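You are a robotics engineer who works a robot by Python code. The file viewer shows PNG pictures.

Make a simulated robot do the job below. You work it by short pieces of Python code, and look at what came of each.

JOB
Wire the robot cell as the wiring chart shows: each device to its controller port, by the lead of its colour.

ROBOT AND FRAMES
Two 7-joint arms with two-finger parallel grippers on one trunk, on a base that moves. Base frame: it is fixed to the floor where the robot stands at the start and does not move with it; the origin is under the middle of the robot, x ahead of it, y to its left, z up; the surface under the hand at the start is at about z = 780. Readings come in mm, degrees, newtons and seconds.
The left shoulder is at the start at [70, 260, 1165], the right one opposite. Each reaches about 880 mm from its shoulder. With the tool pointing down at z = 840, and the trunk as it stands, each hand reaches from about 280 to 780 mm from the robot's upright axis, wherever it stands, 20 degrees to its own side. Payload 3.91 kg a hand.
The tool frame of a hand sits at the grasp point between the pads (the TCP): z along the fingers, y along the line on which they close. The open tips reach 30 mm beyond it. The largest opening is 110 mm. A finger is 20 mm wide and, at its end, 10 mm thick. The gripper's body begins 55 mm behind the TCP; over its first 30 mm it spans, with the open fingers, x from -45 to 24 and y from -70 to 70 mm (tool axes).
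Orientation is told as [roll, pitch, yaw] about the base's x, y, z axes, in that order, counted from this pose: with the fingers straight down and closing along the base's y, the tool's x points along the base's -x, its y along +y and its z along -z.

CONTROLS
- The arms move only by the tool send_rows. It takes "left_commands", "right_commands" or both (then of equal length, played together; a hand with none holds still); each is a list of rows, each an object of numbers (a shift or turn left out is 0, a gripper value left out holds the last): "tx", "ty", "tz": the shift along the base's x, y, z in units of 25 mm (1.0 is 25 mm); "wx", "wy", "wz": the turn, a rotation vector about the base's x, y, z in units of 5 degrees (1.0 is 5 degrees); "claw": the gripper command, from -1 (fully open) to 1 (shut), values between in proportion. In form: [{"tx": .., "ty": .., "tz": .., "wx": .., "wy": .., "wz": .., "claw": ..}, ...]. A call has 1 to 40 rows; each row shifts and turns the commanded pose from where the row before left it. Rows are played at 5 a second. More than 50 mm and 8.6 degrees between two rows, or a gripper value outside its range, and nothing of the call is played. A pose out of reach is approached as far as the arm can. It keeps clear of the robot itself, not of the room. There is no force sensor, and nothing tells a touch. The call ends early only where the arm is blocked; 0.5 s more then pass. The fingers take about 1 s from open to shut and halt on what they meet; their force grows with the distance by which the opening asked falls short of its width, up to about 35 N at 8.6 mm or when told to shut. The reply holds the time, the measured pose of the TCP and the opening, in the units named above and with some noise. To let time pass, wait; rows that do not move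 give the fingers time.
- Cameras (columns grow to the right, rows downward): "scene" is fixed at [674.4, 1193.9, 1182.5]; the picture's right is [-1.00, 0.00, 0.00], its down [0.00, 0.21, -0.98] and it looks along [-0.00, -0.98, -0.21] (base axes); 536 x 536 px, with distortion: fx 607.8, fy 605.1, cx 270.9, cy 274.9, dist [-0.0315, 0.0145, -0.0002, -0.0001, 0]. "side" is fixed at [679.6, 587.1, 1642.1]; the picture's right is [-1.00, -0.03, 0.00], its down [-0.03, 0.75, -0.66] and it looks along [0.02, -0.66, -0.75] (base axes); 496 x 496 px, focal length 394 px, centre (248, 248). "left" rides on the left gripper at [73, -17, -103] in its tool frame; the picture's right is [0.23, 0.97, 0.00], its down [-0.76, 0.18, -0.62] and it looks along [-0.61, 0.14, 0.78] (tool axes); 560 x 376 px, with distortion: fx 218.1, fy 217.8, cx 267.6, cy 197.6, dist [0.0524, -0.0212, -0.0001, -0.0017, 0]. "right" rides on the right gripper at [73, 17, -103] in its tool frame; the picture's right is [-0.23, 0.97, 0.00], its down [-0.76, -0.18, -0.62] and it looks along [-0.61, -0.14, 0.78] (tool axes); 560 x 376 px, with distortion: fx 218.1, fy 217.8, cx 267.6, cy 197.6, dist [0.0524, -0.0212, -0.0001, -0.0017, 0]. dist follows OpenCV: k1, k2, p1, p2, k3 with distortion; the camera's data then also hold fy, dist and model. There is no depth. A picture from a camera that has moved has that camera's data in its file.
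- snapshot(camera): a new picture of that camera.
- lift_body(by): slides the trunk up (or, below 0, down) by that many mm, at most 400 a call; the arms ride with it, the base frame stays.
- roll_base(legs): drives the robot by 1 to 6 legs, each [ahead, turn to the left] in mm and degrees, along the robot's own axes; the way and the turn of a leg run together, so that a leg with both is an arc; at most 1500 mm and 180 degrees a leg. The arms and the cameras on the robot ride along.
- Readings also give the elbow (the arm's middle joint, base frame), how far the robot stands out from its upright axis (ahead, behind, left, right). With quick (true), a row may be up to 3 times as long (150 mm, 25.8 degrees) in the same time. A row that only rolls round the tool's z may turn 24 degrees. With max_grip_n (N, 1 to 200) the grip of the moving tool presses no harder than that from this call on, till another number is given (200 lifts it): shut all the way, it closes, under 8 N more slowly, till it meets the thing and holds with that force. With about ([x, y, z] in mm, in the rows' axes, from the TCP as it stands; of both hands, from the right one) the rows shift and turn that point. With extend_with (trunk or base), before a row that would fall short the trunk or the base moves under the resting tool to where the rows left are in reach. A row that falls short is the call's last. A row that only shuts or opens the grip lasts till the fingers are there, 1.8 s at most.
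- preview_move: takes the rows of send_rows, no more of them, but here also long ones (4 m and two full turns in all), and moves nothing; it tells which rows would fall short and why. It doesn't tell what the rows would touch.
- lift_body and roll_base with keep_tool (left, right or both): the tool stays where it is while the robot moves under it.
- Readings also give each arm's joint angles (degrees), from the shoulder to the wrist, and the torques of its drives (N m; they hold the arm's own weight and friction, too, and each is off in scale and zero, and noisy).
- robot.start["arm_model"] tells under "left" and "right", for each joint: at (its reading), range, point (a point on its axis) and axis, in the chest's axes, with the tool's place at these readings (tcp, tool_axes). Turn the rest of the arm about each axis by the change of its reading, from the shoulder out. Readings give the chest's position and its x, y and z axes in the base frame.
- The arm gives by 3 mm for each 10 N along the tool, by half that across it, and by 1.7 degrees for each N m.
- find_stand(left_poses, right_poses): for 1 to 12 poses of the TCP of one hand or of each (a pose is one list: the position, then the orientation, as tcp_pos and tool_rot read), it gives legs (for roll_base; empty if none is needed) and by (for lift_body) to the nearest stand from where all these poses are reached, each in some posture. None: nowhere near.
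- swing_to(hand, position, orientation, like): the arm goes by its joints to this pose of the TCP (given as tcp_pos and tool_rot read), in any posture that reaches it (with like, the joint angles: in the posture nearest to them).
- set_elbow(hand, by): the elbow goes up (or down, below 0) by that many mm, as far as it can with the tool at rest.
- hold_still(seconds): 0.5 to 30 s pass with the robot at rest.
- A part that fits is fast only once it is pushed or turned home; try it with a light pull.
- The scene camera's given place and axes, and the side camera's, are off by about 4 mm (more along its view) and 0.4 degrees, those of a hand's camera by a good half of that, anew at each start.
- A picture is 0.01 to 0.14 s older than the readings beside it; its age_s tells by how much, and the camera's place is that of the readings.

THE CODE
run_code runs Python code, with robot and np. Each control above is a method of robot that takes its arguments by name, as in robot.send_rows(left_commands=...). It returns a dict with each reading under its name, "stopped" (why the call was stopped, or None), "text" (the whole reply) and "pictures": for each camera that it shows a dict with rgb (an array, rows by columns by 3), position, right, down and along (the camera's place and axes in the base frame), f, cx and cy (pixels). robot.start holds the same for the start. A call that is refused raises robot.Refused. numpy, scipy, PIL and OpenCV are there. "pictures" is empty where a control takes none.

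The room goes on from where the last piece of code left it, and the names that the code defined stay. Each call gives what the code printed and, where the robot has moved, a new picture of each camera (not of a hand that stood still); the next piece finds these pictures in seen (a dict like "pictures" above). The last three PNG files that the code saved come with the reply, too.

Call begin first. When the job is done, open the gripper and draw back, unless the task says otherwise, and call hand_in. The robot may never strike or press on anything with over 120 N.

Request:
begin()

```text
The code runs in /workdir/runs/start0.
time: 0.0
left_tcp_pos: [377.8, 81.3, 1098.5]
left_tool_rot: [0.0, 0.0, 0.1]
left_finger_gap: 110.1
left_joint angles: [120.9, 14.6, -84.3, 123.3, -83.6, 32.3, -157.9]
left_joint torques: [17.05, 0.66, 5.36, -2.52, -0.01, -0.18, -0.01]
left_elbow: [390.6, 326.1, 1361.4]
right_tcp_pos: [524.6, -382.5, 1091.1]
right_tool_rot: [-0.1, -0.1, 0.0]
right_finger_gap: 109.4
right_joint angles: [132.1, 41.3, -124.8, 94.2, -83.6, 29.9, 135.0]
right_joint torques: [20.28, -5.39, 6.5, -3.42, 0.0, 0.05, -0.03]
right_elbow: [306.2, -489.3, 1356.1]
trunk travel left (down, up): [-675.0, 265.0]
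robot x, y, heading: [0.0, 1.7, -0.2]
stands out: [578.0, 284.0, 393.0, 574.0]
chest position: [0.3, 0.2, 1163.6]
chest axes: [[1.0, 0.0, -0.0002], [0.0, 1.0, 0.0001], [0.0002, -0.0001, 1.0]]
at 0 s; pictures: scene, right, left, side
```

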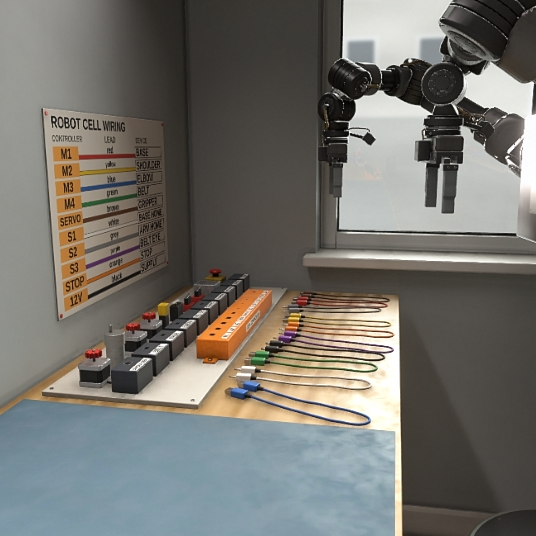

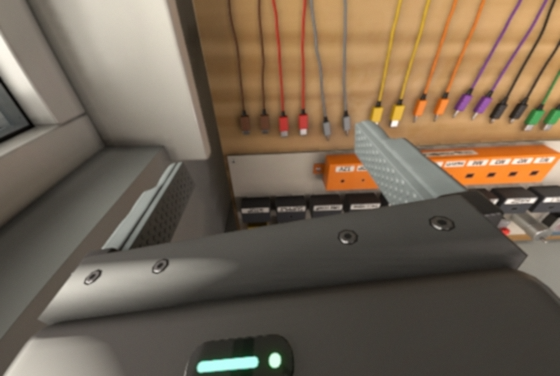

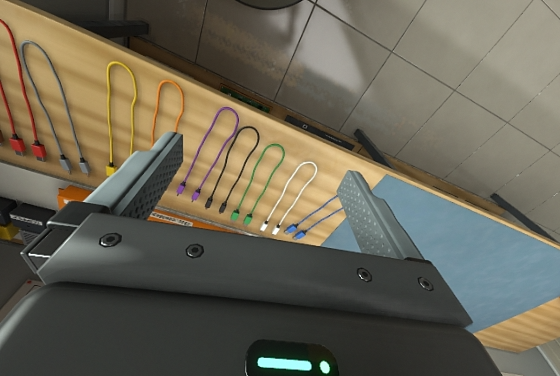

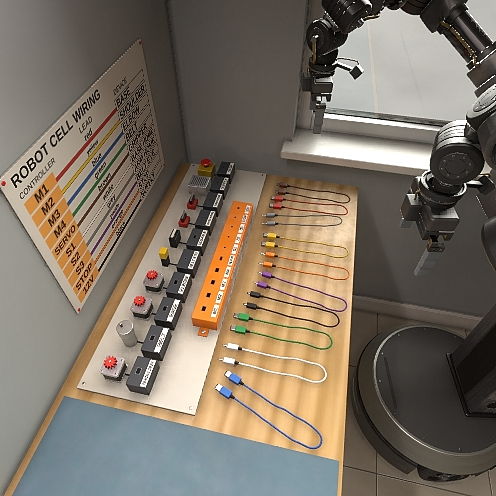

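```python
import time, cv2
from PIL import Image
s=robot.start
print(s.keys())
print(s['arm_model'])
for k,p in s['pictures'].items():
    print(k,{a:b for a,b in p.items() if a!='rgb'})
def up(rgb,box=None,sc=3,name='a.png'):
    im=Image.fromarray(np.asarray(rgb).astype(np.uint8))
    if box: im=im.crop(box)
    im=im.resize((int(im.width*sc),int(im.height*sc)),Image.LANCZOS)
    im.save(name)
up(s['pictures']['scene']['rgb'],(30,95,190,330),5,'a.png')
up(s['pictures']['side']['rgb'],(60,140,380,470),4,'b.png')
up(s['pictures']['scene']['rgb'],(30,250,410,440),4,'c.png')
```

```text
dict_keys(['stopped', 'text', 'time', 'left_tcp_pos', 'left_tool_rot', 'left_finger_gap', 'left_joint angles', 'left_joint torques', 'left_elbow', 'right_tcp_pos', 'right_tool_rot', 'right_finger_gap', 'right_joint angles', 'right_joint torques', 'right_elbow', 'trunk travel left (down, up)', 'robot x, y, heading', 'stands out', 'chest position', 'chest axes', 'pictures', 'arm_model'])
{'left': {'at': [120.92, 14.65, -84.25, 123.32, -83.65, 32.27, -157.92], 'range': [[-66.0, 170.0], [-23.0, 147.0], [-147.0, 147.0], [2.0, 144.0], [-84.0, 84.0], [-115.0, 115.0], [-172.0, 172.0]], 'point': [[69.8, 187.9, 0.1], [69.8, 260.3, 0.1], [164.0, 289.0, 56.5], [388.9, 326.2, 194.9], [339.3, 97.4, 189.8], [377.7, 81.8, 124.2], [377.7, 81.8, 69.2]], 'axis': [[0.0, -1.0, 0.0001], [-0.514, 0.0001, 0.8578], [-0.8299, -0.2529, -0.4972], [0.5331, -0.097, -0.8405], [-0.7838, 0.3174, -0.5338], [0.3756, 0.9268, -0.0003], [0.0003, 0.0002, 1.0]], 'slides': [False, False, False, False, False, False, False], 'tcp': [377.6, 81.8, -65.8], 'tool_axes': [[-1.0, -0.0003, 0.0003], [-0.0003, 1.0, -0.0002], [-0.0003, -0.0002, -1.0]]}, 'right': {'at': [132.12, 41.3, -124.78, 94.15, -83.65, 29.89, 134.97], 'range': [[-66.0,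 170.0], [-23.0, 147.0], [-147.0, 147.0], [2.0, 144.0], [-84.0, 84.0], [-115.0, 115.0], [-172.0, 172.0]], 'point': [[69.8, -187.6, 0.1], [69.8, -260.0, 0.1], [133.1, -334.9, 57.3], [305.0, -490.6, 189.0], [496.2, -355.7, 182.3], [523.5, -383.0, 115.0], [523.5, -383.0, 60.0]], 'axis': [[0.0, -1.0, 0.0001], [0.6708, -0.0001, -0.7416], [0.5572, -0.6599, 0.5041], [-0.2719, 0.4286, 0.8616], [0.6125, -0.6135, 0.4985], [0.7076, 0.7066, 0.0002], [0.0002, 0.0, -1.0]], 'slides': [False, False, False, False, False, False, False], 'tcp': [523.6, -383.0, -75.0], 'tool_axes': [[-1.0, 0.0001, -0.0002], [0.0001, 1.0, 0.0], [0.0002, 0.0, -1.0]]}}
scene {'position': array([ 674.4, 1193.9, 1182.5]), 'right': array([-1.e+00,  2.e-04,  0.e+00]), 'down': array([ 0.    ,  0.2064, -0.9785]), 'along': array([-2.000e-04, -9.785e-01, -2.064e-01]), 'f': 607.8, 'cx': 270.9, 'cy': 274.9, 'fy': 605.1, 'dist': array([-0.0315,  0.0145, -0.0002, -0.0001,  0.    ]), 'model': 'radial', 'age_s': 0.069}
right {'position': array([ 451.3, -368.1, 1191.6]), 'right': array([2.279e-01, 9.736e-01, 3.000e-04]), 'down': array([ 0.7618, -0.1785,  0.6228]), 'along': array([ 0.6064, -0.1418, -0.7825]), 'f': 218.1, 'cx': 267.6, 'cy': 197.6, 'fy': 217.8, 'dist': array([ 0.0524, -0.0212, -0.0001, -0.0017,  0.    ]), 'model': 'radial', 'age_s': 0.055}
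left {'position': array([ 306.2,   64.5, 1200.5]), 'right': array([-2.279e-01,  9.737e-01, -7.000e-04]), 'down': array([0.7618, 0.1788, 0.6225]), 'along': array([ 0.6063,  0.1413, -0.7825]), 'f': 218.1, 'cx': 267.6, 'cy': 197.6, 'fy': 217.8, 'dist': array([ 0.0524, -0.0212, -0.0001, -0.0017,  0.    ]), 'model': 'radial', 'age_s': 0.041}
side {'position': array([ 679.6,  587.1, 1642.1]), 'right': array([-0.9994, -0.0338,  0.    ]), 'down': array([-0.0255,  0.7538, -0.6567]), 'along': array([ 0.0222, -0.6563, -0.7542]), 'f': 393.7, 'cx': 248.0, 'cy': 248.0, 'age_s': 0.072}
at 0 s; pictures: a.png, b.png, c.png
```

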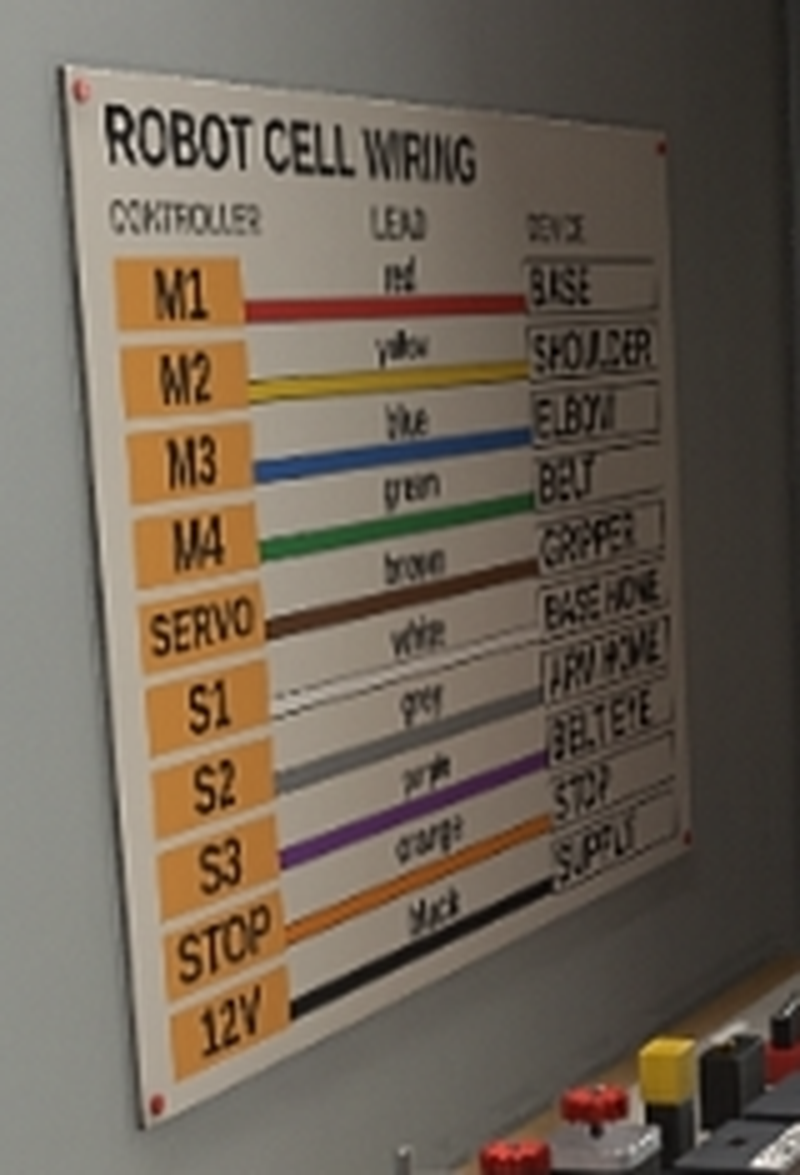

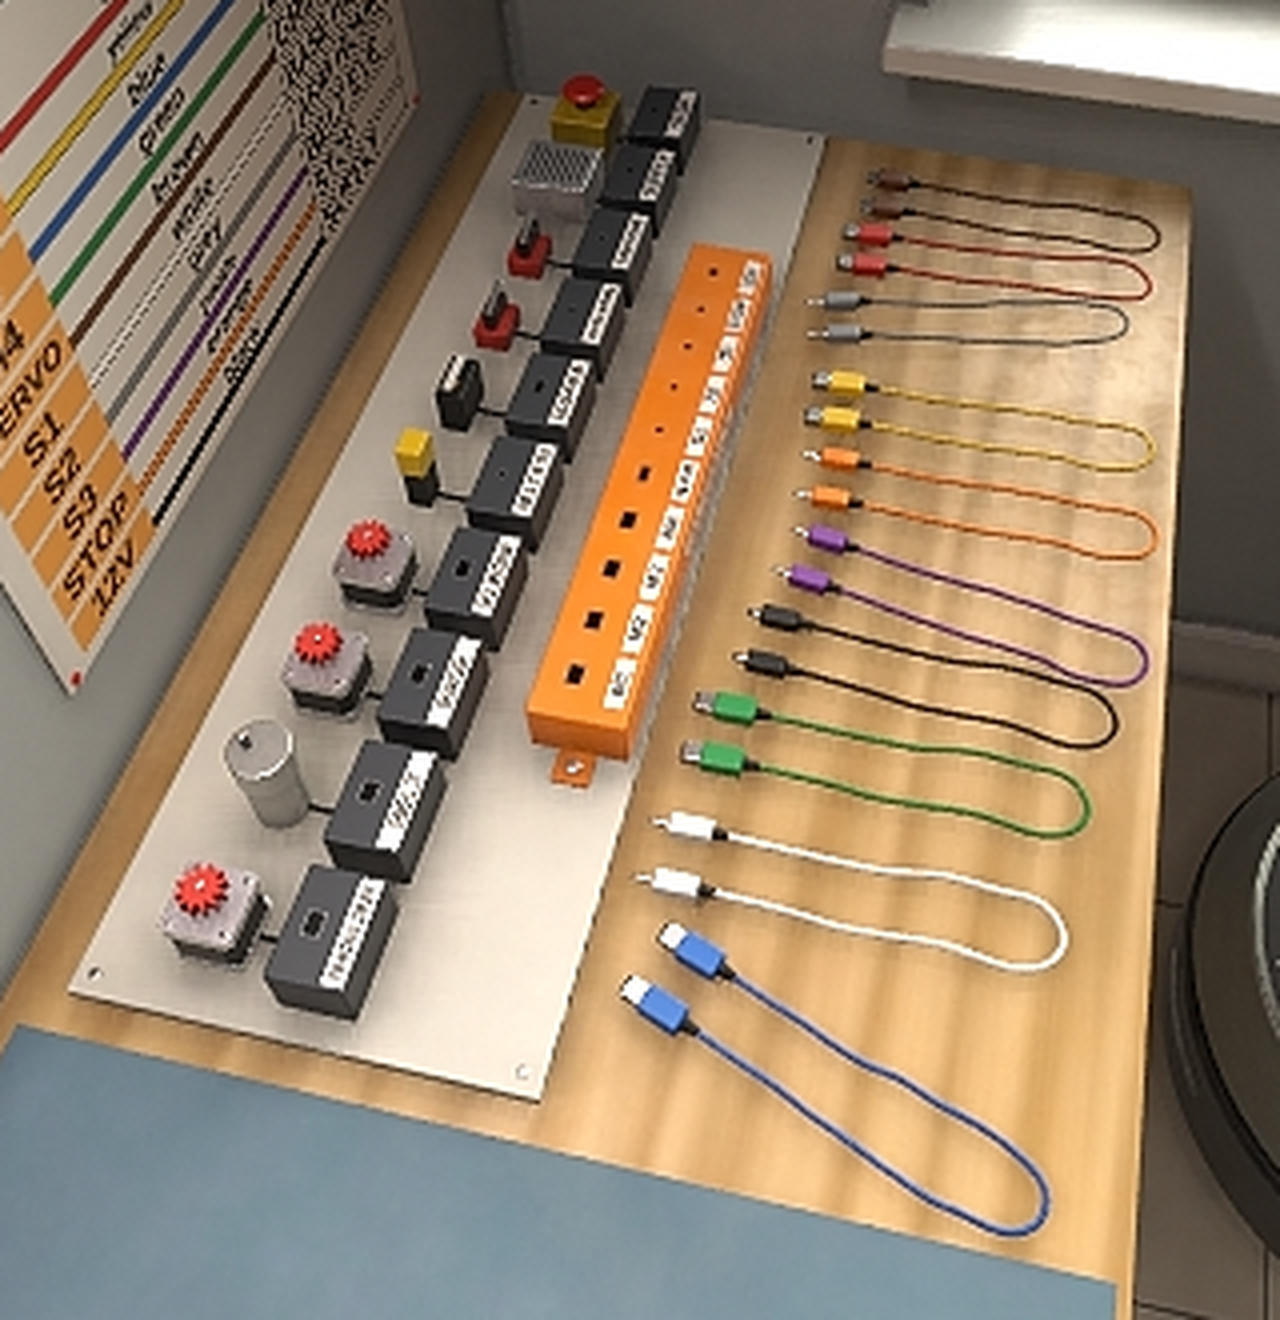

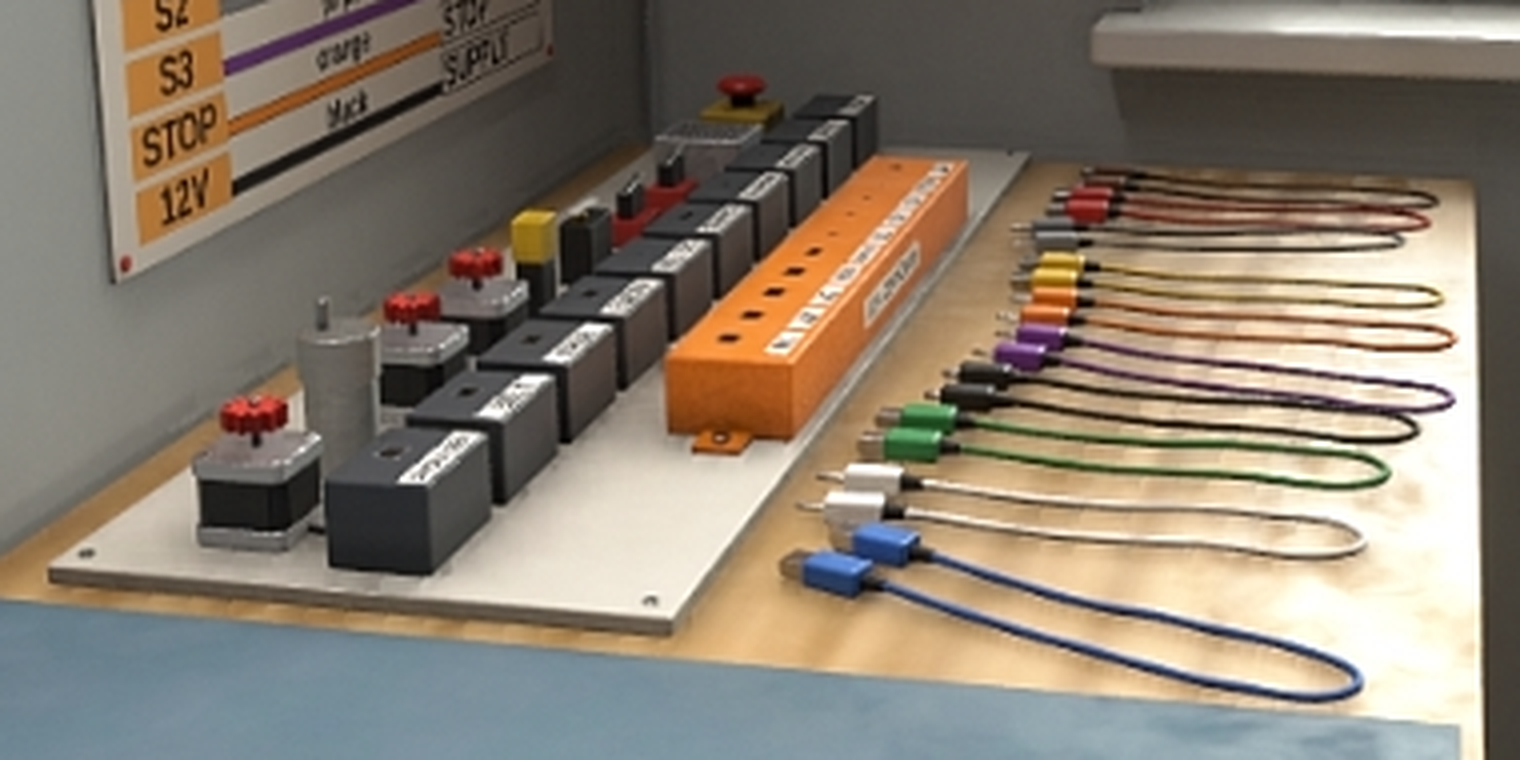

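```python
lib = r'''
import numpy as np, cv2, time, pickle
from PIL import Image, ImageDraw
from scipy.spatial.transform import Rotation as Rot
from scipy.optimize import least_squares
np.set_printoptions(precision=2,suppress=True,linewidth=160)
R0=np.diag([-1.,1.,-1.])
def rpy2R(r): return Rot.from_euler('xyz',r,degrees=True).as_matrix()@R0
def R2rpy(R): return Rot.from_matrix(R@R0).as_euler('xyz',degrees=True)
def rv(v): return Rot.from_rotvec(np.radians(np.array(v,float))).as_matrix()
def unit(v): v=np.array(v,float); return v/np.linalg.norm(v)
def camK(p):
    return np.array([[p['f'],0,p['cx']],[0,p.get('fy',p['f']),p['cy']],[0,0,1.]]), np.array(p.get('dist',np.zeros(5)),float)
def camR(p):
    M=np.array([p['right'],p['down'],p['along']],float)
    u,_,vt=np.linalg.svd(M); return u@vt
def proj(p,X):
    X=np.array(X,float); sh=X.shape[:-1]
    K,d=camK(p); c=(X.reshape(-1,3)-p['position'])@camR(p).T
    x=c[:,0]/c[:,2]; y=c[:,1]/c[:,2]; r2=x*x+y*y
    k=1+d[0]*r2+d[1]*r2*r2+d[4]*r2**3
    xd=x*k+2*d[2]*x*y+d[3]*(r2+2*x*x); yd=y*k+d[2]*(r2+2*y*y)+2*d[3]*x*y
    o=np.stack([K[0,0]*xd+K[0,2],K[1,1]*yd+K[1,2]],-1)
    o[(c[:,2]<=0)|(r2>3.5)]=-1e4
    return o.reshape(sh+(2,))
def ray(p,uv):
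    K,d=camK(p)
    n=cv2.undistortPointsIter(np.array(uv,float).reshape(-1,1,2),K,d,None,None,(3,50,1e-9)).reshape(-1,2)
    v=np.c_[n,np.ones(len(n))]@camR(p); v/=np.linalg.norm(v,axis=1)[:,None]
    return v[0] if np.ndim(uv)==1 else v
def onz(p,uv,z):
    v=ray(p,uv); t=(z-p['position'][2])/v[...,2]
    return p['position']+v*np.array(t)[...,None]
def tri(obs):
    A=np.zeros((3,3)); b=np.zeros(3)
    for p,uv in obs:
        v=ray(p,uv); M=np.eye(3)-np.outer(v,v); A+=M; b+=M@p['position']
    X=np.linalg.solve(A,b)
    return X,[round(float(np.linalg.norm(proj(p,X)-uv)),2) for p,uv in obs]
def up(rgb,box=None,sc=3,name='a.png',grid=0,gam=1):
    a=np.asarray(rgb).astype(np.uint8)
    if gam!=1: a=(255*(a/255.)**gam).astype(np.uint8)
    im=Image.fromarray(a)
    if box is None: box=(0,0,im.width,im.height)
    box=[int(b) for b in box]
    im=im.crop(box); im=im.resize((int(im.width*sc),int(im.height*sc)),Image.BICUBIC)
    if grid:
        d=ImageDraw.Draw(im)
        for u in range(-(-box[0]//grid)*grid,box[2],grid):
            x=(u-box[0]+.5)*sc; d.line([x,0,x,8],fill=(0,255,255)); d.text((x+2,8),str(u),fill=(0,255,255))
            for v in range(-(-box[1]//grid)*grid,box[3],grid):
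                y=(v-box[1]+.5)*sc; d.ellipse([x-1,y-1,x+1,y+1],fill=(0,255,255))
        for v in range(-(-box[1]//grid)*grid,box[3],grid):
            y=(v-box[1]+.5)*sc; d.line([0,y,8,y],fill=(0,255,255)); d.text((10,y-5),str(v),fill=(0,255,255))
    if name: im.save(name)
    return im
def ortho(p,x0,x1,y0,y1,z,sc=4,name=None,grid=10,gam=1):
    # view from above: picture up = +x, picture right = -y
    xs=x1-(np.arange(int((x1-x0)*sc))+.5)/sc; ys=y1-(np.arange(int((y1-y0)*sc))+.5)/sc
    X,Y=np.meshgrid(xs,ys,indexing='ij')
    uv=proj(p,np.stack([X,Y,np.full_like(X,z)],-1)).astype(np.float32)
    a=cv2.remap(np.asarray(p['rgb']).astype(np.uint8),uv[...,0],uv[...,1],cv2.INTER_CUBIC)
    if gam!=1: a=(255*(a/255.)**gam).astype(np.uint8)
    im=Image.fromarray(a)
    if grid:
        d=ImageDraw.Draw(im)
        for x in range(int(np.ceil(x0/grid)*grid),int(x1)+1,grid):
            v=(x1-x)*sc; d.line([0,v,8,v],fill=(0,255,255)); d.text((10,v-5),str(x),fill=(0,255,255))
            for y in range(int(np.ceil(y0/grid)*grid),int(y1)+1,grid):
                u=(y1-y)*sc; d.ellipse([u-1,v-1,u+1,v+1],fill=(0,255,255))
        for y in range(int(np.ceil(y0/grid)*grid),int(y1)+1,grid):
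            u=(y1-y)*sc; d.line([u,0,u,8],fill=(0,255,255)); d.text((u+2,8),str(y),fill=(0,255,255))
    if name: im.save(name)
    return im
'''
open('lib0.py','w').write(lib); exec(lib)
S=robot.start['pictures']
sd=S['side']; sc_=S['scene']
def B(u,v): return (60+u/4-.5,140+v/4-.5)
def C(u,v): return (30+u/4-.5,250+v/4-.5)
for n,a,b in [('ctrl corner far-left',B(529,710),C(667,358)),('ctrl near-left',B(629,727),C(792,368)),('M1',B(574,674),C(728,338)),('12V',B(712,272),C(895,167)),('shoulder sock',B(313,922),C(392,452)),('plate nl',B(541,1095),C(672,620)),('plate fl',B(69,988),C(49,570)),('blue tip',B(633,988),C(792,563)),('chart bl',B(76,679),C(126,263))]:
    print(n,tri([(sd,a),(sc_,b)]))
ortho(sd,400,1020,-620,500,785,1.4,'a.png',grid=50)
```

```text
ctrl corner far-left (array([822.1 , 101.31, 829.07]), [3.21, 4.03])
ctrl near-left (array([762.44, 109.33, 826.48]), [3.05, 3.86])
M1 (array([796.73,  76.92, 831.26]), [3.59, 4.5])
12V (array([ 729.22, -278.43,  830.75]), [3.73, 4.49])
shoulder sock (array([920.38, 237.29, 832.46]), [3.71, 4.71])
plate nl (array([794.98, 308.93, 788.57]), [2.94, 3.95])
plate fl (array([1058.96,  260.58,  789.64]), [3.84, 4.91])
blue tip (array([751.86, 250.04, 787.63]), [2.64, 3.51])
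chart bl (array([1067.99,  121.72,  882.62]), [4.16, 4.9])
at 0 s; pictures: a.png
```

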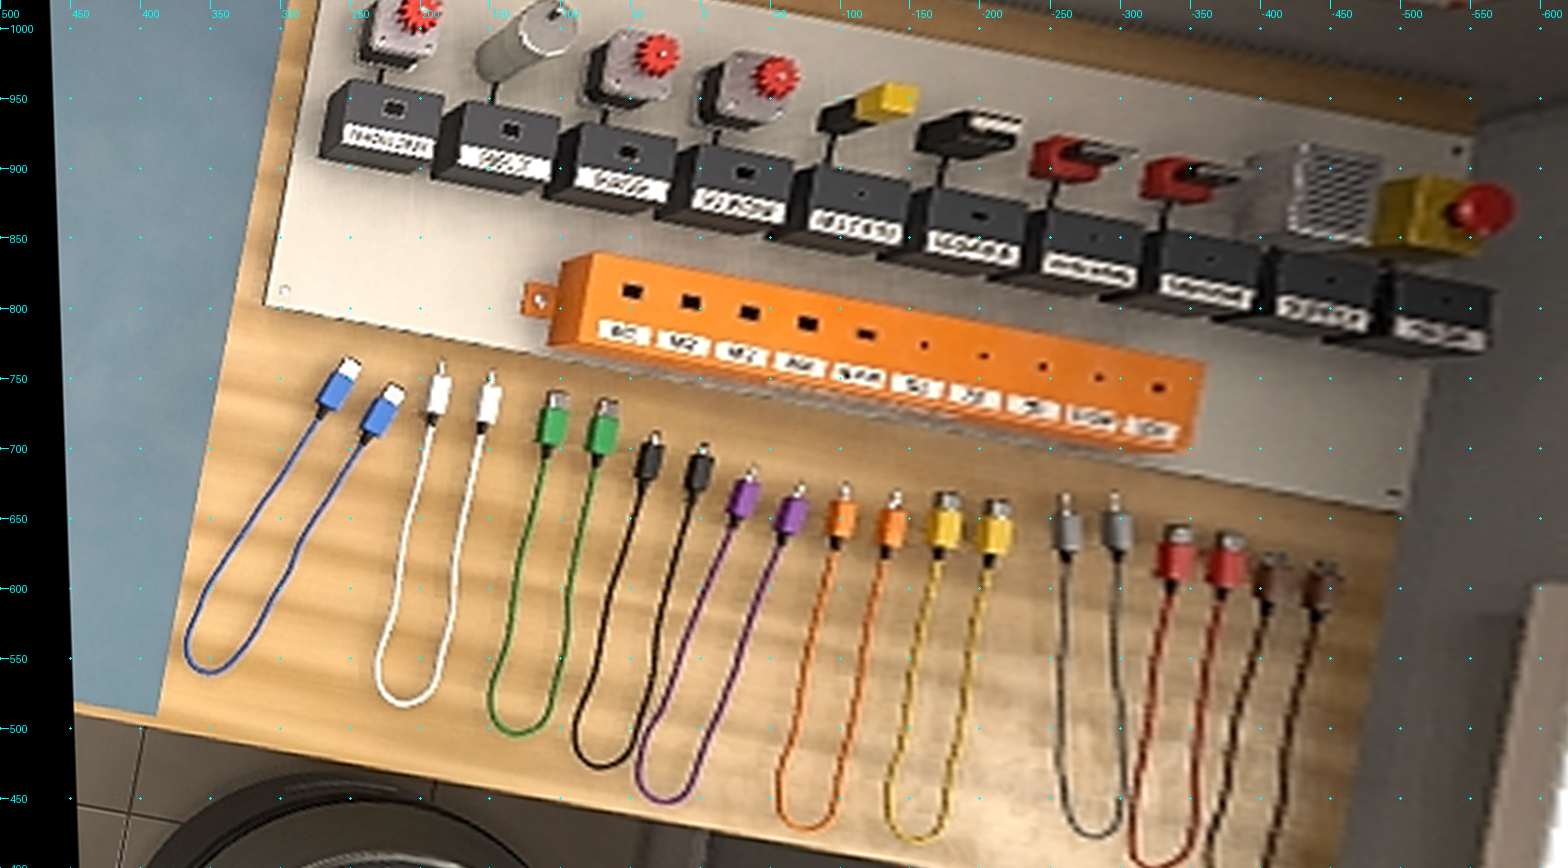

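```python
lib1 = r'''
TH=-10.8
RT=rv([0,0,TH])
def W(p): return np.array(p,float)@RT.T      # table -> world
def T(p): return np.array(p,float)@RT        # world -> table
AM=robot.start['arm_model']
def fk(h,q):
    m=AM[h]; R=np.eye(3); t=np.zeros(3); pts=[]; ax=[]
    for i in range(7):
        p=np.array(m['point'][i]); a=unit(m['axis'][i])
        pts.append(R@p+t); ax.append(R@a)
        Ri=Rot.from_rotvec(a*np.radians(q[i]-m['at'][i])).as_matrix()
        t=R@(p-Ri@p)+t; R=R@Ri
    return R@np.array(m['tcp'])+t, R@np.array(m['tool_axes']).T, np.array(pts), np.array(ax)
ST={}
def upd(r):
    for k,v in r.items():
        if k not in('pictures','text'): ST[k]=v
    return r
def pose(h): return np.array(ST[h+'_tcp_pos'],float), rpy2R(ST[h+'_tool_rot'])
def chest(): return np.array(ST['chest position'],float), np.array(ST['chest axes'],float).T
def ik(h,P,R,q0,ch=None,wq=0.02,wl=1.0):
    c,C=ch if ch is not None else chest()
    Pc=C.T@(np.array(P)-c); Rc=C.T@R
    rg=np.array(AM[h]['range']); q0=np.clip(np.array(q0,float),rg[:,0]+1.1,rg[:,1]-1.1)
    def f(q):
        p,r,_,_=fk(h,q)
        lim=np.maximum(0,15-np.minimum(q-rg[:,0],rg[:,1]-q))
        return np.r_[p-Pc,3*np.degrees(Rot.from_matrix(r@Rc.T).as_rotvec()),wq*(q-q0),0.05*wl*lim]
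    s=least_squares(f,q0,bounds=(rg[:,0]+1,rg[:,1]-1),max_nfev=60)
    p,r,pts,_=fk(h,s.x)
    return s.x,float(np.linalg.norm(s.fun[:6])),pts@C.T+c
def show():
    for h in('left','right'):
        P,R=pose(h); print(h,'T pos',T(P),'rpyT',R2rpy(RT.T@R),'gap',ST[h+'_finger_gap'],'q',np.array(ST[h+'_joint angles']),'elbT',T(ST[h+'_elbow']))
    print('base',ST['robot x, y, heading'],'chest',ST['chest position'],'t',ST['time'])
'''
open('lib1.py','w').write(lib1); exec(lib1)
upd(robot.start); show()
up(sd['rgb'],(250,60,496,496),3,'a.png',grid=20)
up(sc_['rgb'],(150,180,536,536),3,'b.png',grid=20)
for h in('left','right'):
    p,r,pts,ax=fk(h,[0,0,0,0,0,0,0]); print(h,p,r,pts,ax,sep='\n')
```

```text
left T pos [ 355.87  150.65 1098.5 ] rpyT [ 0.   0.  10.9] gap 110.1 q [ 120.9   14.6  -84.3  123.3  -83.6   32.3 -157.9] elbT [ 322.58  393.52 1361.4 ]
right T pos [ 586.98 -277.42 1091.1 ] rpyT [-0.1 -0.1 10.8] gap 109.4 q [ 132.1   41.3 -124.8   94.2  -83.6   29.9  135. ] elbT [ 392.46 -423.26 1356.1 ]
base [0.0, 1.7, -0.2] chest [0.3, 0.2, 1163.6] t 0.0
left
[  69.71  260.18 -877.97]
[[-1.  0.  0.]
 [ 0.  1. -0.]
 [-0. -0. -1.]]
[[  69.8   187.9     0.1 ]
 [  69.81  260.3     0.09]
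 [  69.79  260.28 -113.39]
 [ 100.78  260.28 -378.27]
 [  69.78  260.2  -610.38]
 [  69.75  260.2  -687.97]
 [  69.75  260.18 -742.97]]
[[ 0. -1.  0.]
 [ 1.  0.  0.]
 [-0.  0.  1.]
 [-0. -1.  0.]
 [ 1. -0.  0.]
 [-0. -1.  0.]
 [-0.  0.  1.]]
right
[  70.02 -260.05 -877.95]
[[-1.  0.  0.]
 [ 0.  1.  0.]
 [-0.  0. -1.]]
[[  69.8  -187.6     0.1 ]
 [  69.79 -260.      0.11]
 [  69.77 -259.98 -113.42]
 [ 100.78 -259.99 -378.32]
 [  69.81 -260.04 -610.36]
 [  69.9  -260.06 -687.95]
 [  69.92 -260.05 -742.95]]
[[ 0. -1.  0.]
 [-1. -0. -0.]
 [ 0. -0. -1.]
 [-0. -1.  0.]
 [-1.  0. -0.]
 [-0. -1.  0.]
 [ 0.  0. -1.]]
at 0 s; pictures: a.png, b.png
```

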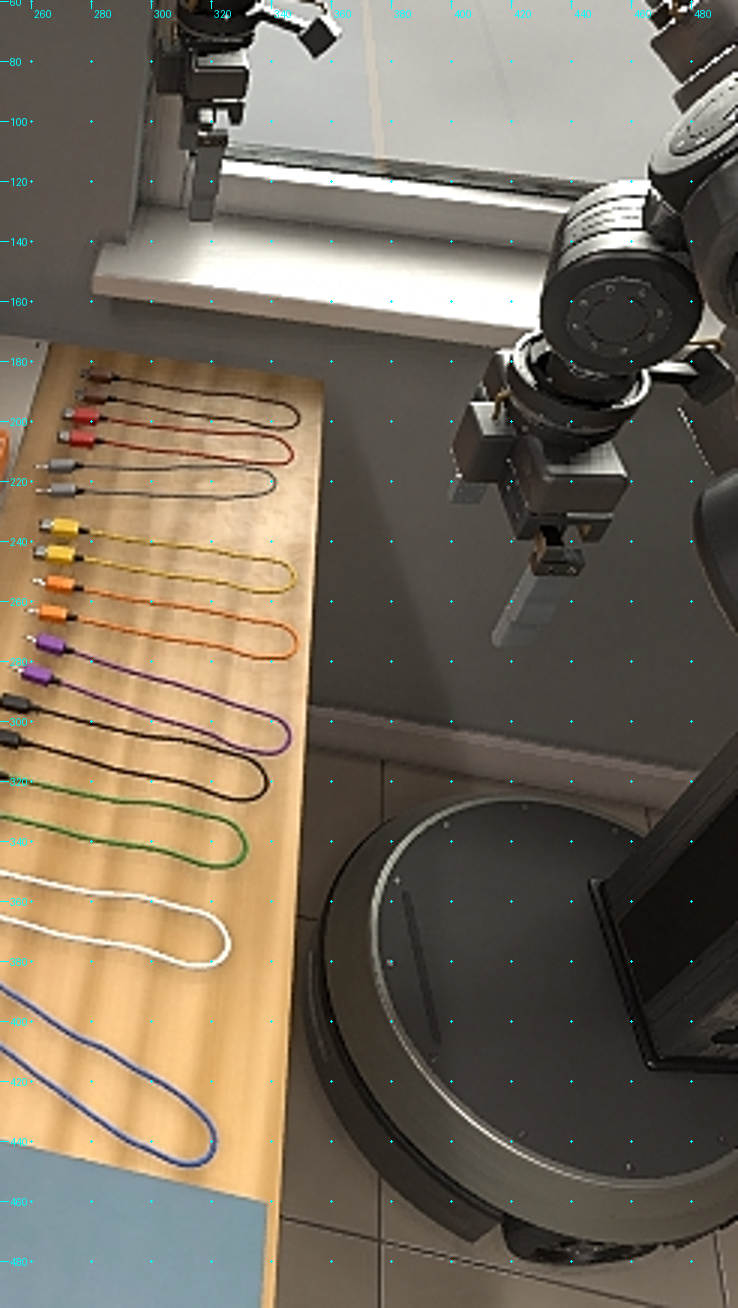

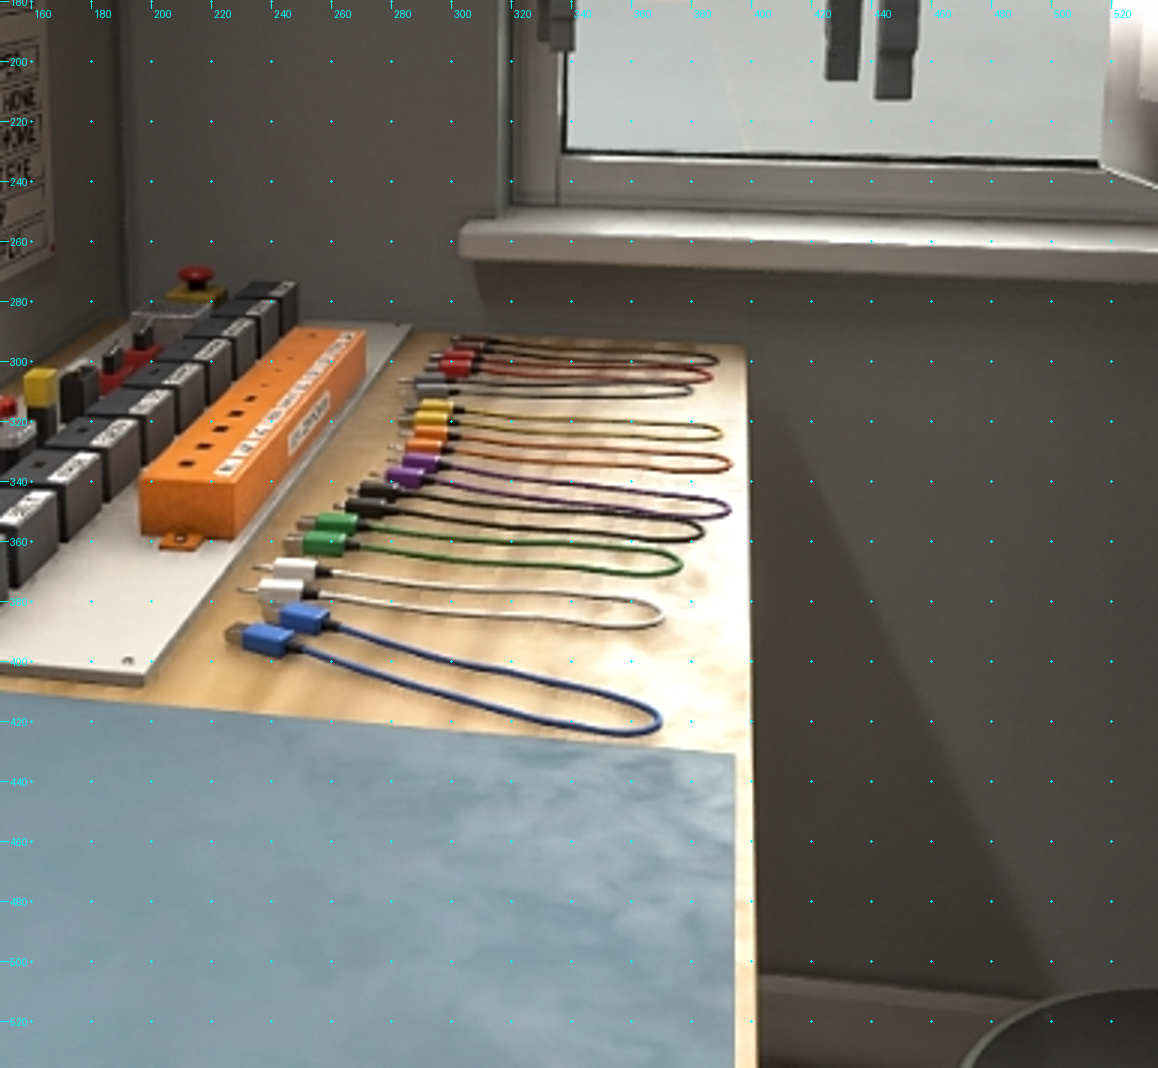

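```python
for n,a,b in [('sill corner top',(280.5,151),(302.5,257)),('table right near',(357,187),(398,295)),('mat corner',(338,460),(394.5,431)),('plate right near',(265,174),(287,287.5))]:
    X,e=tri([(sd,a),(sc_,b)]); print(n,T(X),e)
print('skirting',T(onz(sd,(353,303),0)),T(onz(sd,(470,330),0)))
for z in(50,150,250,350): print(z,'base front',onz(sd,(352,380),z),onz(sd,(358,380),z),onz(sd,(374,370),z))
X=onz(sd,(0,0),0)
rp=S['right']
print('right wrist elbow',T(ST['right_elbow']))
def toolT(pitch,flip=False,yaw=0,roll=0):
    # fingers lean forward by pitch (table frame); flip: camera on the far/top side
    R=rv([0,0,yaw])@rv([roll,0,0])@rv([0,-pitch,0])@R0
    if flip: R=R@np.diag([-1.,-1,1])
    return RT@R
def chT(x,y,z,yaw=0): return (W([x,y,z]),RT@rv([0,0,yaw]))
for zc in(1165,1065,965):
  ch=chT(100,45,zc)
  for nm,P,R in [('pick L375',[640,390,800],toolT(58,True)),('pick L70',[640,70,800],toolT(58,True)),('pick L-70',[640,-70,800],toolT(58,True)),('dev405',[848,405,870],toolT(32)),('dev165',[848,165,870],toolT(32)),('dev5',[848,5,870],toolT(32)),('ctl25',[757,25,870],toolT(32))]:
    q,e,pts=ik('left',W(P),R,[40,40,-60,70,0,0,60 if 'pick' in nm else -60],ch)
    print(zc,nm,q.round(0),round(e,1),T(pts[3]))
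```

```text
sill corner top [ 681.08 -384.08  876.18] [3.88, 4.48]
table right near [ 411.73 -381.89  775.86] [4.17, 4.94]
mat corner [420.98 474.31 780.93] [3.21, 4.31]
plate right near [ 723.73 -362.41  790.44] [4.31, 5.19]
skirting [ 288.53 -453.95    0.  ] [-253.14 -423.2     0.  ]
50 base front [270.51 -86.92  50.  ] [245.62 -87.77  50.  ] [ 171.61 -133.63   50.  ]
150 base front [296.2  -44.59 150.  ] [272.88 -45.38 150.  ] [203.52 -88.36 150.  ]
250 base front [321.9   -2.25 250.  ] [300.14  -2.99 250.  ] [235.43 -43.09 250.  ]
350 base front [347.59  40.08 350.  ] [327.4  39.4 350. ] [267.33   2.18 350.  ]
right wrist elbow [ 392.46 -423.26 1356.1 ]
1165 pick L375 [  45.   62.  -89.  117.   21.  -53. -108.] 0.1 [ 316.6   623.11 1018.25]
1165 pick L70 [ 55.  10. -84. 101. -67. -92. -30.] 0.0 [481.14 339.65 950.61]
1165 pick L-70 [ 62. -15. -93.  74. -72. -85. -14.] 0.0 [486.08 179.99 996.62]
1165 dev405 [ 48.   1.  12.  68.  24. -83. -36.] 0.0 [470.94 315.98 934.19]
1165 dev165 [ 49. -11. -17.  63.  36. -81. -16.] 0.0 [466.57 223.44 942.96]
1165 dev5 [ 58. -22. -27.  40.  20. -72.  15.] 0.0 [ 477.33  150.62 1005.05]
1165 ctl25 [ 46. -13. -47.  72.  49. -92.  -1.] 0.0 [445.55 196.68 927.86]
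1065 pick L375 [ 50.  67. -70. 128. -22. -60. -79.] 0.1 [312.33 641.14 960.14]
1065 pick L70 [  43.   10.  -59.  115.  -41. -101.  -80.] 0.1 [439.85 346.75 801.52]
1065 pick L-70 [  51.  -11.  -66.   91.  -56. -103.  -59.] 0.0 [462.65 208.42 843.8 ]
1065 dev405 [ 55.   5.   3.  72.  33. -96. -37.] 0.0 [496.95 339.41 875.56]
1065 dev165 [ 57.  -8. -24.  67.  41. -95. -16.] 0.0 [498.78 240.31 887.15]
1065 dev5 [ 64. -22. -27.  47.  23. -85.  11.] 0.0 [493.27 150.46 940.57]
1065 ctl25 [  56.  -11.  -48.   79.   40. -106.    9.] 0.0 [484.92 211.2  875.46]
965 pick L375 [ 79.  63. -73. 136. -72. -52. -31.] 0.0 [364.22 630.1  936.4 ]
965 pick L70 [ 122.  -15. -126.  119.  -78.  -36.   49.] 0.0 [ 484.42  181.22 1137.53]
965 pick L-70 [  52.  -14.  -56.   99.  -38. -111.  -87.] 0.1 [464.13 190.25 754.74]
965 dev405 [  65.    9.   -3.   71.   33. -106.  -34.] 0.0 [522.46 359.47 835.44]
965 dev165 [  68.   -7.  -25.   67.   38. -105.  -13.] 0.0 [526.34 247.81 848.07]
965 dev5 [ 74. -22. -24.  47.  14. -94.  18.] 0.1 [510.34 151.98 896.99]
965 ctl25 [  62.  -16.  -30.   81.    6. -114.   28.] 0.5 [498.54 186.45 817.03]
at 0 s; pictures: none, as the robot has not moved
```

```python
for n,a,b in [('reveal front',(291,140.5),(315,252)),('reveal back',(296,128),(320.5,248))]:
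    X,e=tri([(sd,a),(sc_,b)]); print(n,T(X),e)
print(T(onz(sd,(291,140.5),877)),T(onz(sd,(296,128),877)),T(onz(sd,(420,144),877)),T(onz(sd,(420,167),877)))
r=robot.preview_move(right_commands=[{'ty':1.6}]*5)
print(r['text']); print(r.keys())
up(S['left']['rgb'],(200,0,560,376),3,'a.png',grid=20,gam=0.7)
lp=S['left']
for uv in [(230,95),(300,122),(365,155)]:
    print([T(onz(lp,uv,z)) for z in(100,200,780)])
```

```text
reveal front [ 654.18 -444.01  881.18] [4.27, 4.9]
reveal back [ 647.82 -525.18  880.01] [4.38, 5.0]
[ 668.88 -447.76  877.  ] [ 663.25 -527.22  877.  ] [ 244.74 -522.74  877.  ] [ 252.12 -393.61  877.  ]
every row is in reach
dict_keys(['stopped', 'text', 'every row is in reach', 'pictures'])
[array([602.24,  68.42, 100.  ]), array([573.74,  73.18, 200.  ]), array([408.5 , 100.75, 780.  ])]
[array([578.35, 427.18, 100.  ]), array([552.03, 399.33, 200.  ]), array([399.37, 237.82, 780.  ])]
[array([594.11, 845.84, 100.  ]), array([566.35, 779.95, 200.  ]), array([405.39, 397.8 , 780.  ])]
at 0 s; pictures: scene, side, a.png
```

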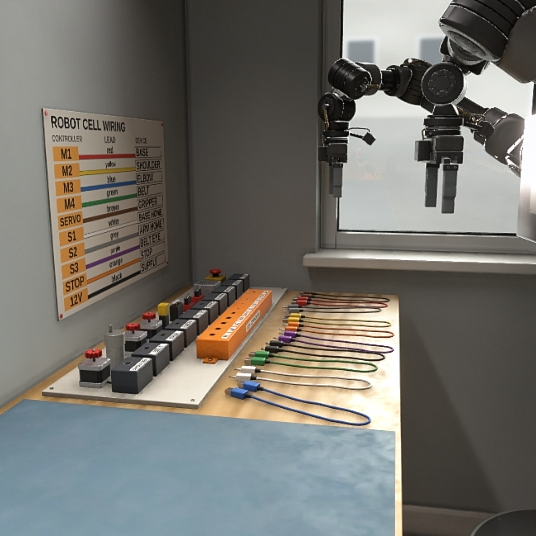

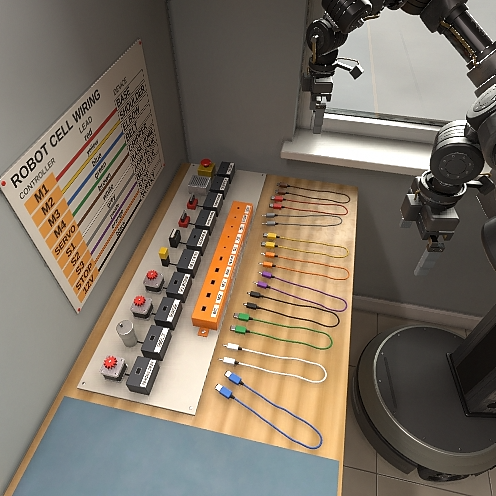

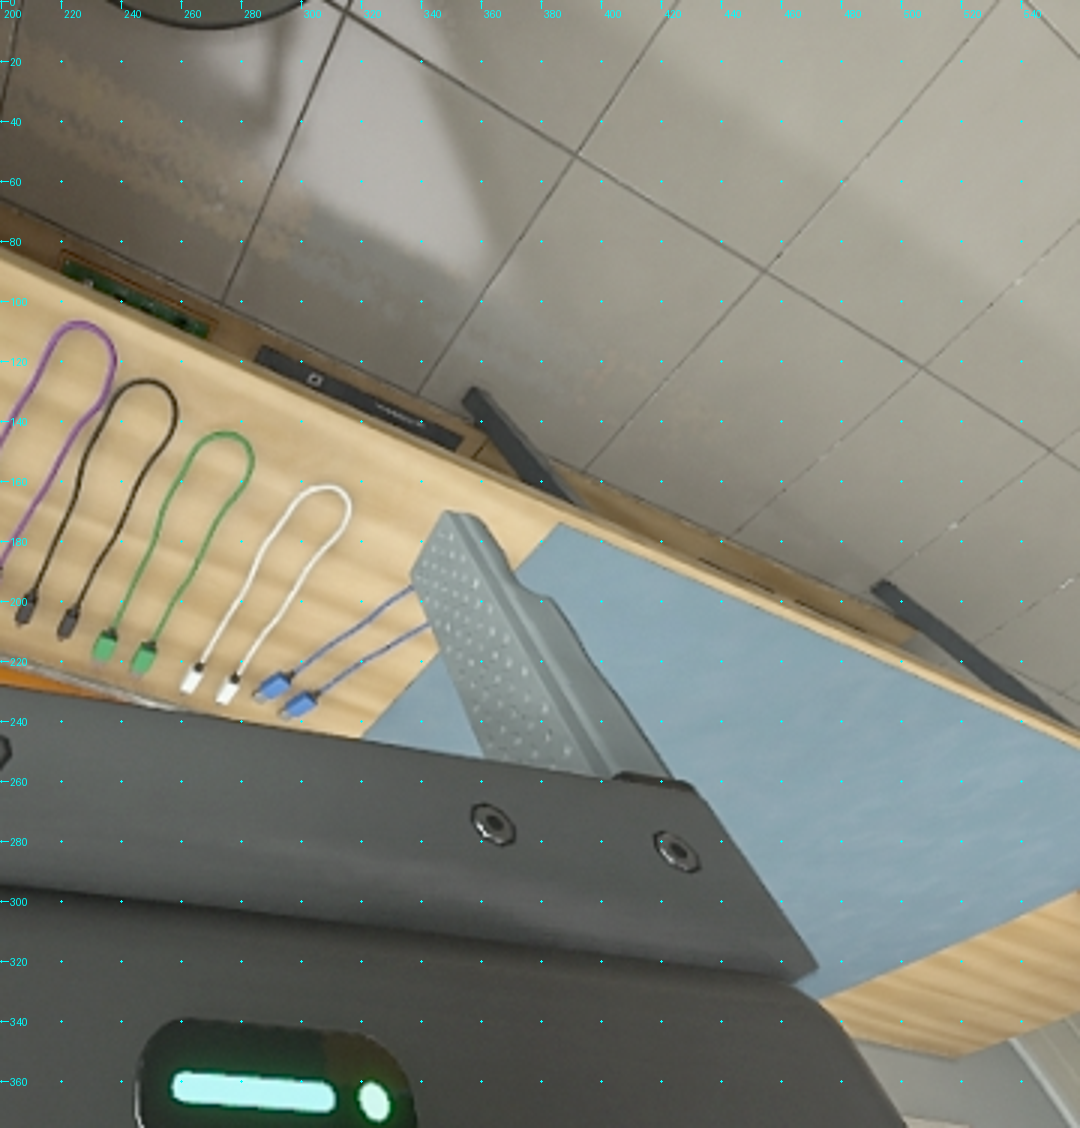

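```python
lib2 = r'''
def basepose():
    x,y,h=ST['robot x, y, heading']; p=T([x,y,0]); return p[0],p[1],h-TH
def rows_to(P0,R0_,P1,R1,step=40,ang=7.5,nmin=1):
    d=np.array(P1)-P0; w=np.degrees(Rot.from_matrix(R1@R0_.T).as_rotvec())
    n=int(max(nmin,np.ceil(np.linalg.norm(d)/step),np.ceil(np.linalg.norm(w)/ang)))
    return [dict(tx=d[0]/25/n,ty=d[1]/25/n,tz=d[2]/25/n,wx=w[0]/5/n,wy=w[1]/5/n,wz=w[2]/5/n) for i in range(n)]
def snap(c):
    r=robot.snapshot(camera=c); upd(r); p=r['pictures'][c]
    if c in('left','right'): p['P'],p['R']=pose(c); p['hand']=c
    return p
'''
open('lib2.py','w').write(lib2); exec(lib2)
r=upd(robot.roll_base(legs=[[0,32],[190,0],[0,-42.6]])); print(r['text']); show(); print(basepose())
r=robot.snapshot(camera='left'); print(r['text'])
```

```text
time: 5.3
left_tcp_pos: [547.8, 114.2, 1098.9]
left_tool_rot: [0.0, 0.1, -10.4]
left_finger_gap: 110.1
left_joint angles: [120.9, 14.6, -84.2, 123.4, -83.7, 32.2, -157.8]
left_joint torques: [17.3, 0.67, 5.91, -2.83, -0.01, -0.12, 0.1]
left_elbow: [604.5, 351.5, 1359.6]
right_tcp_pos: [607.6, -368.8, 1090.5]
right_tool_rot: [0.0, 0.1, -10.4]
right_finger_gap: 109.4
right_joint angles: [132.1, 41.3, -124.6, 94.0, -83.8, 29.9, 134.8]
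right_joint torques: [19.74, -5.87, 6.45, -3.63, -0.14, -0.01, -0.01]
right_elbow: [373.0, -436.4, 1353.7]
trunk travel left (down, up): [-675.0, 265.0]
robot x, y, heading: [161.7, 102.0, -10.6]
stands out: [578.0, 284.0, 394.0, 573.0]
chest position: [161.4, 102.5, 1164.9]
chest axes: [[0.9835, -0.181, -0.0002], [0.181, 0.9835, -0.0005], [0.0003, 0.0004, 1.0]]
left T pos [ 516.7   214.82 1098.9 ] rpyT [-0.   0.1  0.4] gap 110.1 q [ 120.9   14.6  -84.2  123.4  -83.7   32.2 -157.8] elbT [ 527.93  458.55 1359.6 ]
right T pos [ 665.94 -248.41 1090.5 ] rpyT [-0.   0.1  0.4] gap 109.4 q [ 132.1   41.3 -124.6   94.   -83.8   29.9  134.8] elbT [ 448.17 -358.78 1353.7 ]
base [161.7, 102.0, -10.6] chest [161.4, 102.5, 1164.9] t 5.3
(np.float64(139.72295435508502), np.float64(130.49285814283792), 0.20000000000000107)
taken
at 5 s; pictures: scene, right, left, side
```

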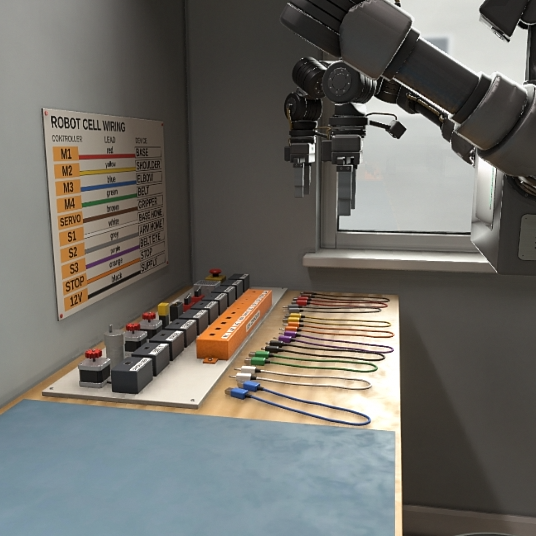

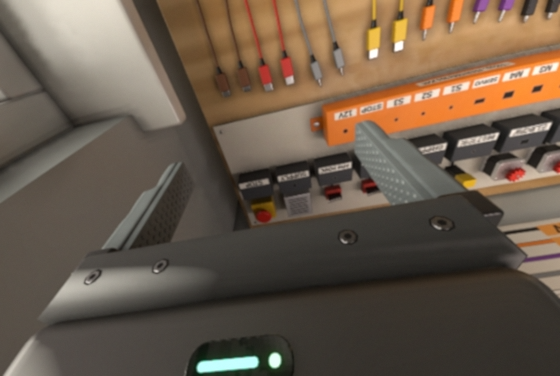

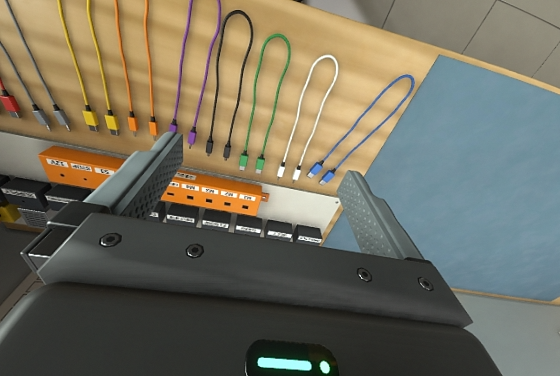

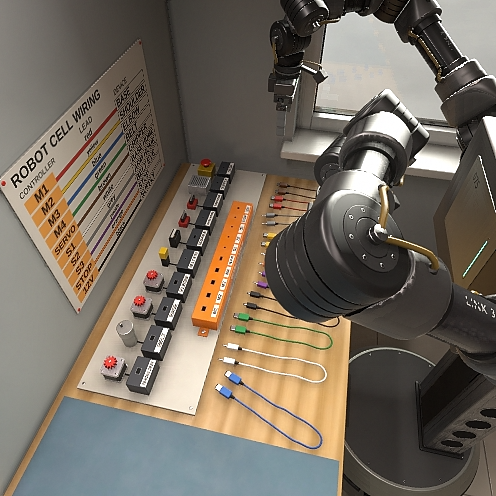

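```python
print(r.keys())
L=[];Cs=[]
for i in range(12):
    r=upd(robot.hold_still(seconds=0.5)); 
    L.append(np.r_[r['left_tcp_pos'],r['left_tool_rot'],r['left_finger_gap'],r['right_tcp_pos'],r['right_tool_rot'],r['left_joint torques']])
    p=robot.snapshot(camera='left')['pictures']['left']; Cs.append(np.r_[p['position'],p['along']*1000,p['right']*1000])
L=np.array(L);Cs=np.array(Cs); print(L.mean(0),L.std(0)); print(Cs.mean(0),Cs.std(0))
for h in('left','right'):
    ps=[robot.snapshot(camera=h)['pictures'][h] for i in range(6)]
    m=L[:,:6].mean(0) if h=='left' else L[:,7:13].mean(0)
    R=rpy2R(m[3:]); print(h,R.T@(np.mean([p['position'] for p in ps],0)-m[:3])); print(np.round(np.mean([camR(p) for p in ps],0)@R,4).tolist())
    a=np.array([p['rgb'] for p in ps],float); print(a.std(0).mean(), a.mean((1,2,3)))
```

```text
dict_keys(['stopped', 'text', 'taken', 'pictures'])
[ 547.62  113.75 1099.      0.      0.1   -10.4   110.1   607.62 -369.16 1090.21    0.      0.1   -10.4    17.43    0.48    5.73   -2.71   -0.07   -0.18
    0.01] [0.04 0.1  0.   0.   0.   0.   0.   0.04 0.1  0.03 0.   0.   0.   0.24 0.4  0.32 0.26 0.06 0.05 0.05]
[ 473.31  110.43 1201.6   621.6    30.79 -782.71  -47.88  998.83    1.17] [0.03 0.08 0.   0.   0.03 0.03 0.07 0.05 0.08]
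left [  72.67  -16.71 -102.47]
[[0.2274, 0.9738, -0.0008], [-0.7613, 0.1773, -0.6237], [-0.6072, 0.1425, 0.7817]]
4.128496261908093 [111.74  98.05 105.57 104.3  102.92 103.16]
right [  71.67   14.39 -102.27]
[[-0.2285, 0.9735, -0.0013], [-0.7601, -0.1792, -0.6246], [-0.6083, -0.1418, 0.7809]]
5.444944406345704 [78.33 86.72 91.39 80.57 92.03 80.81]
at 11 s; pictures: scene, side
```

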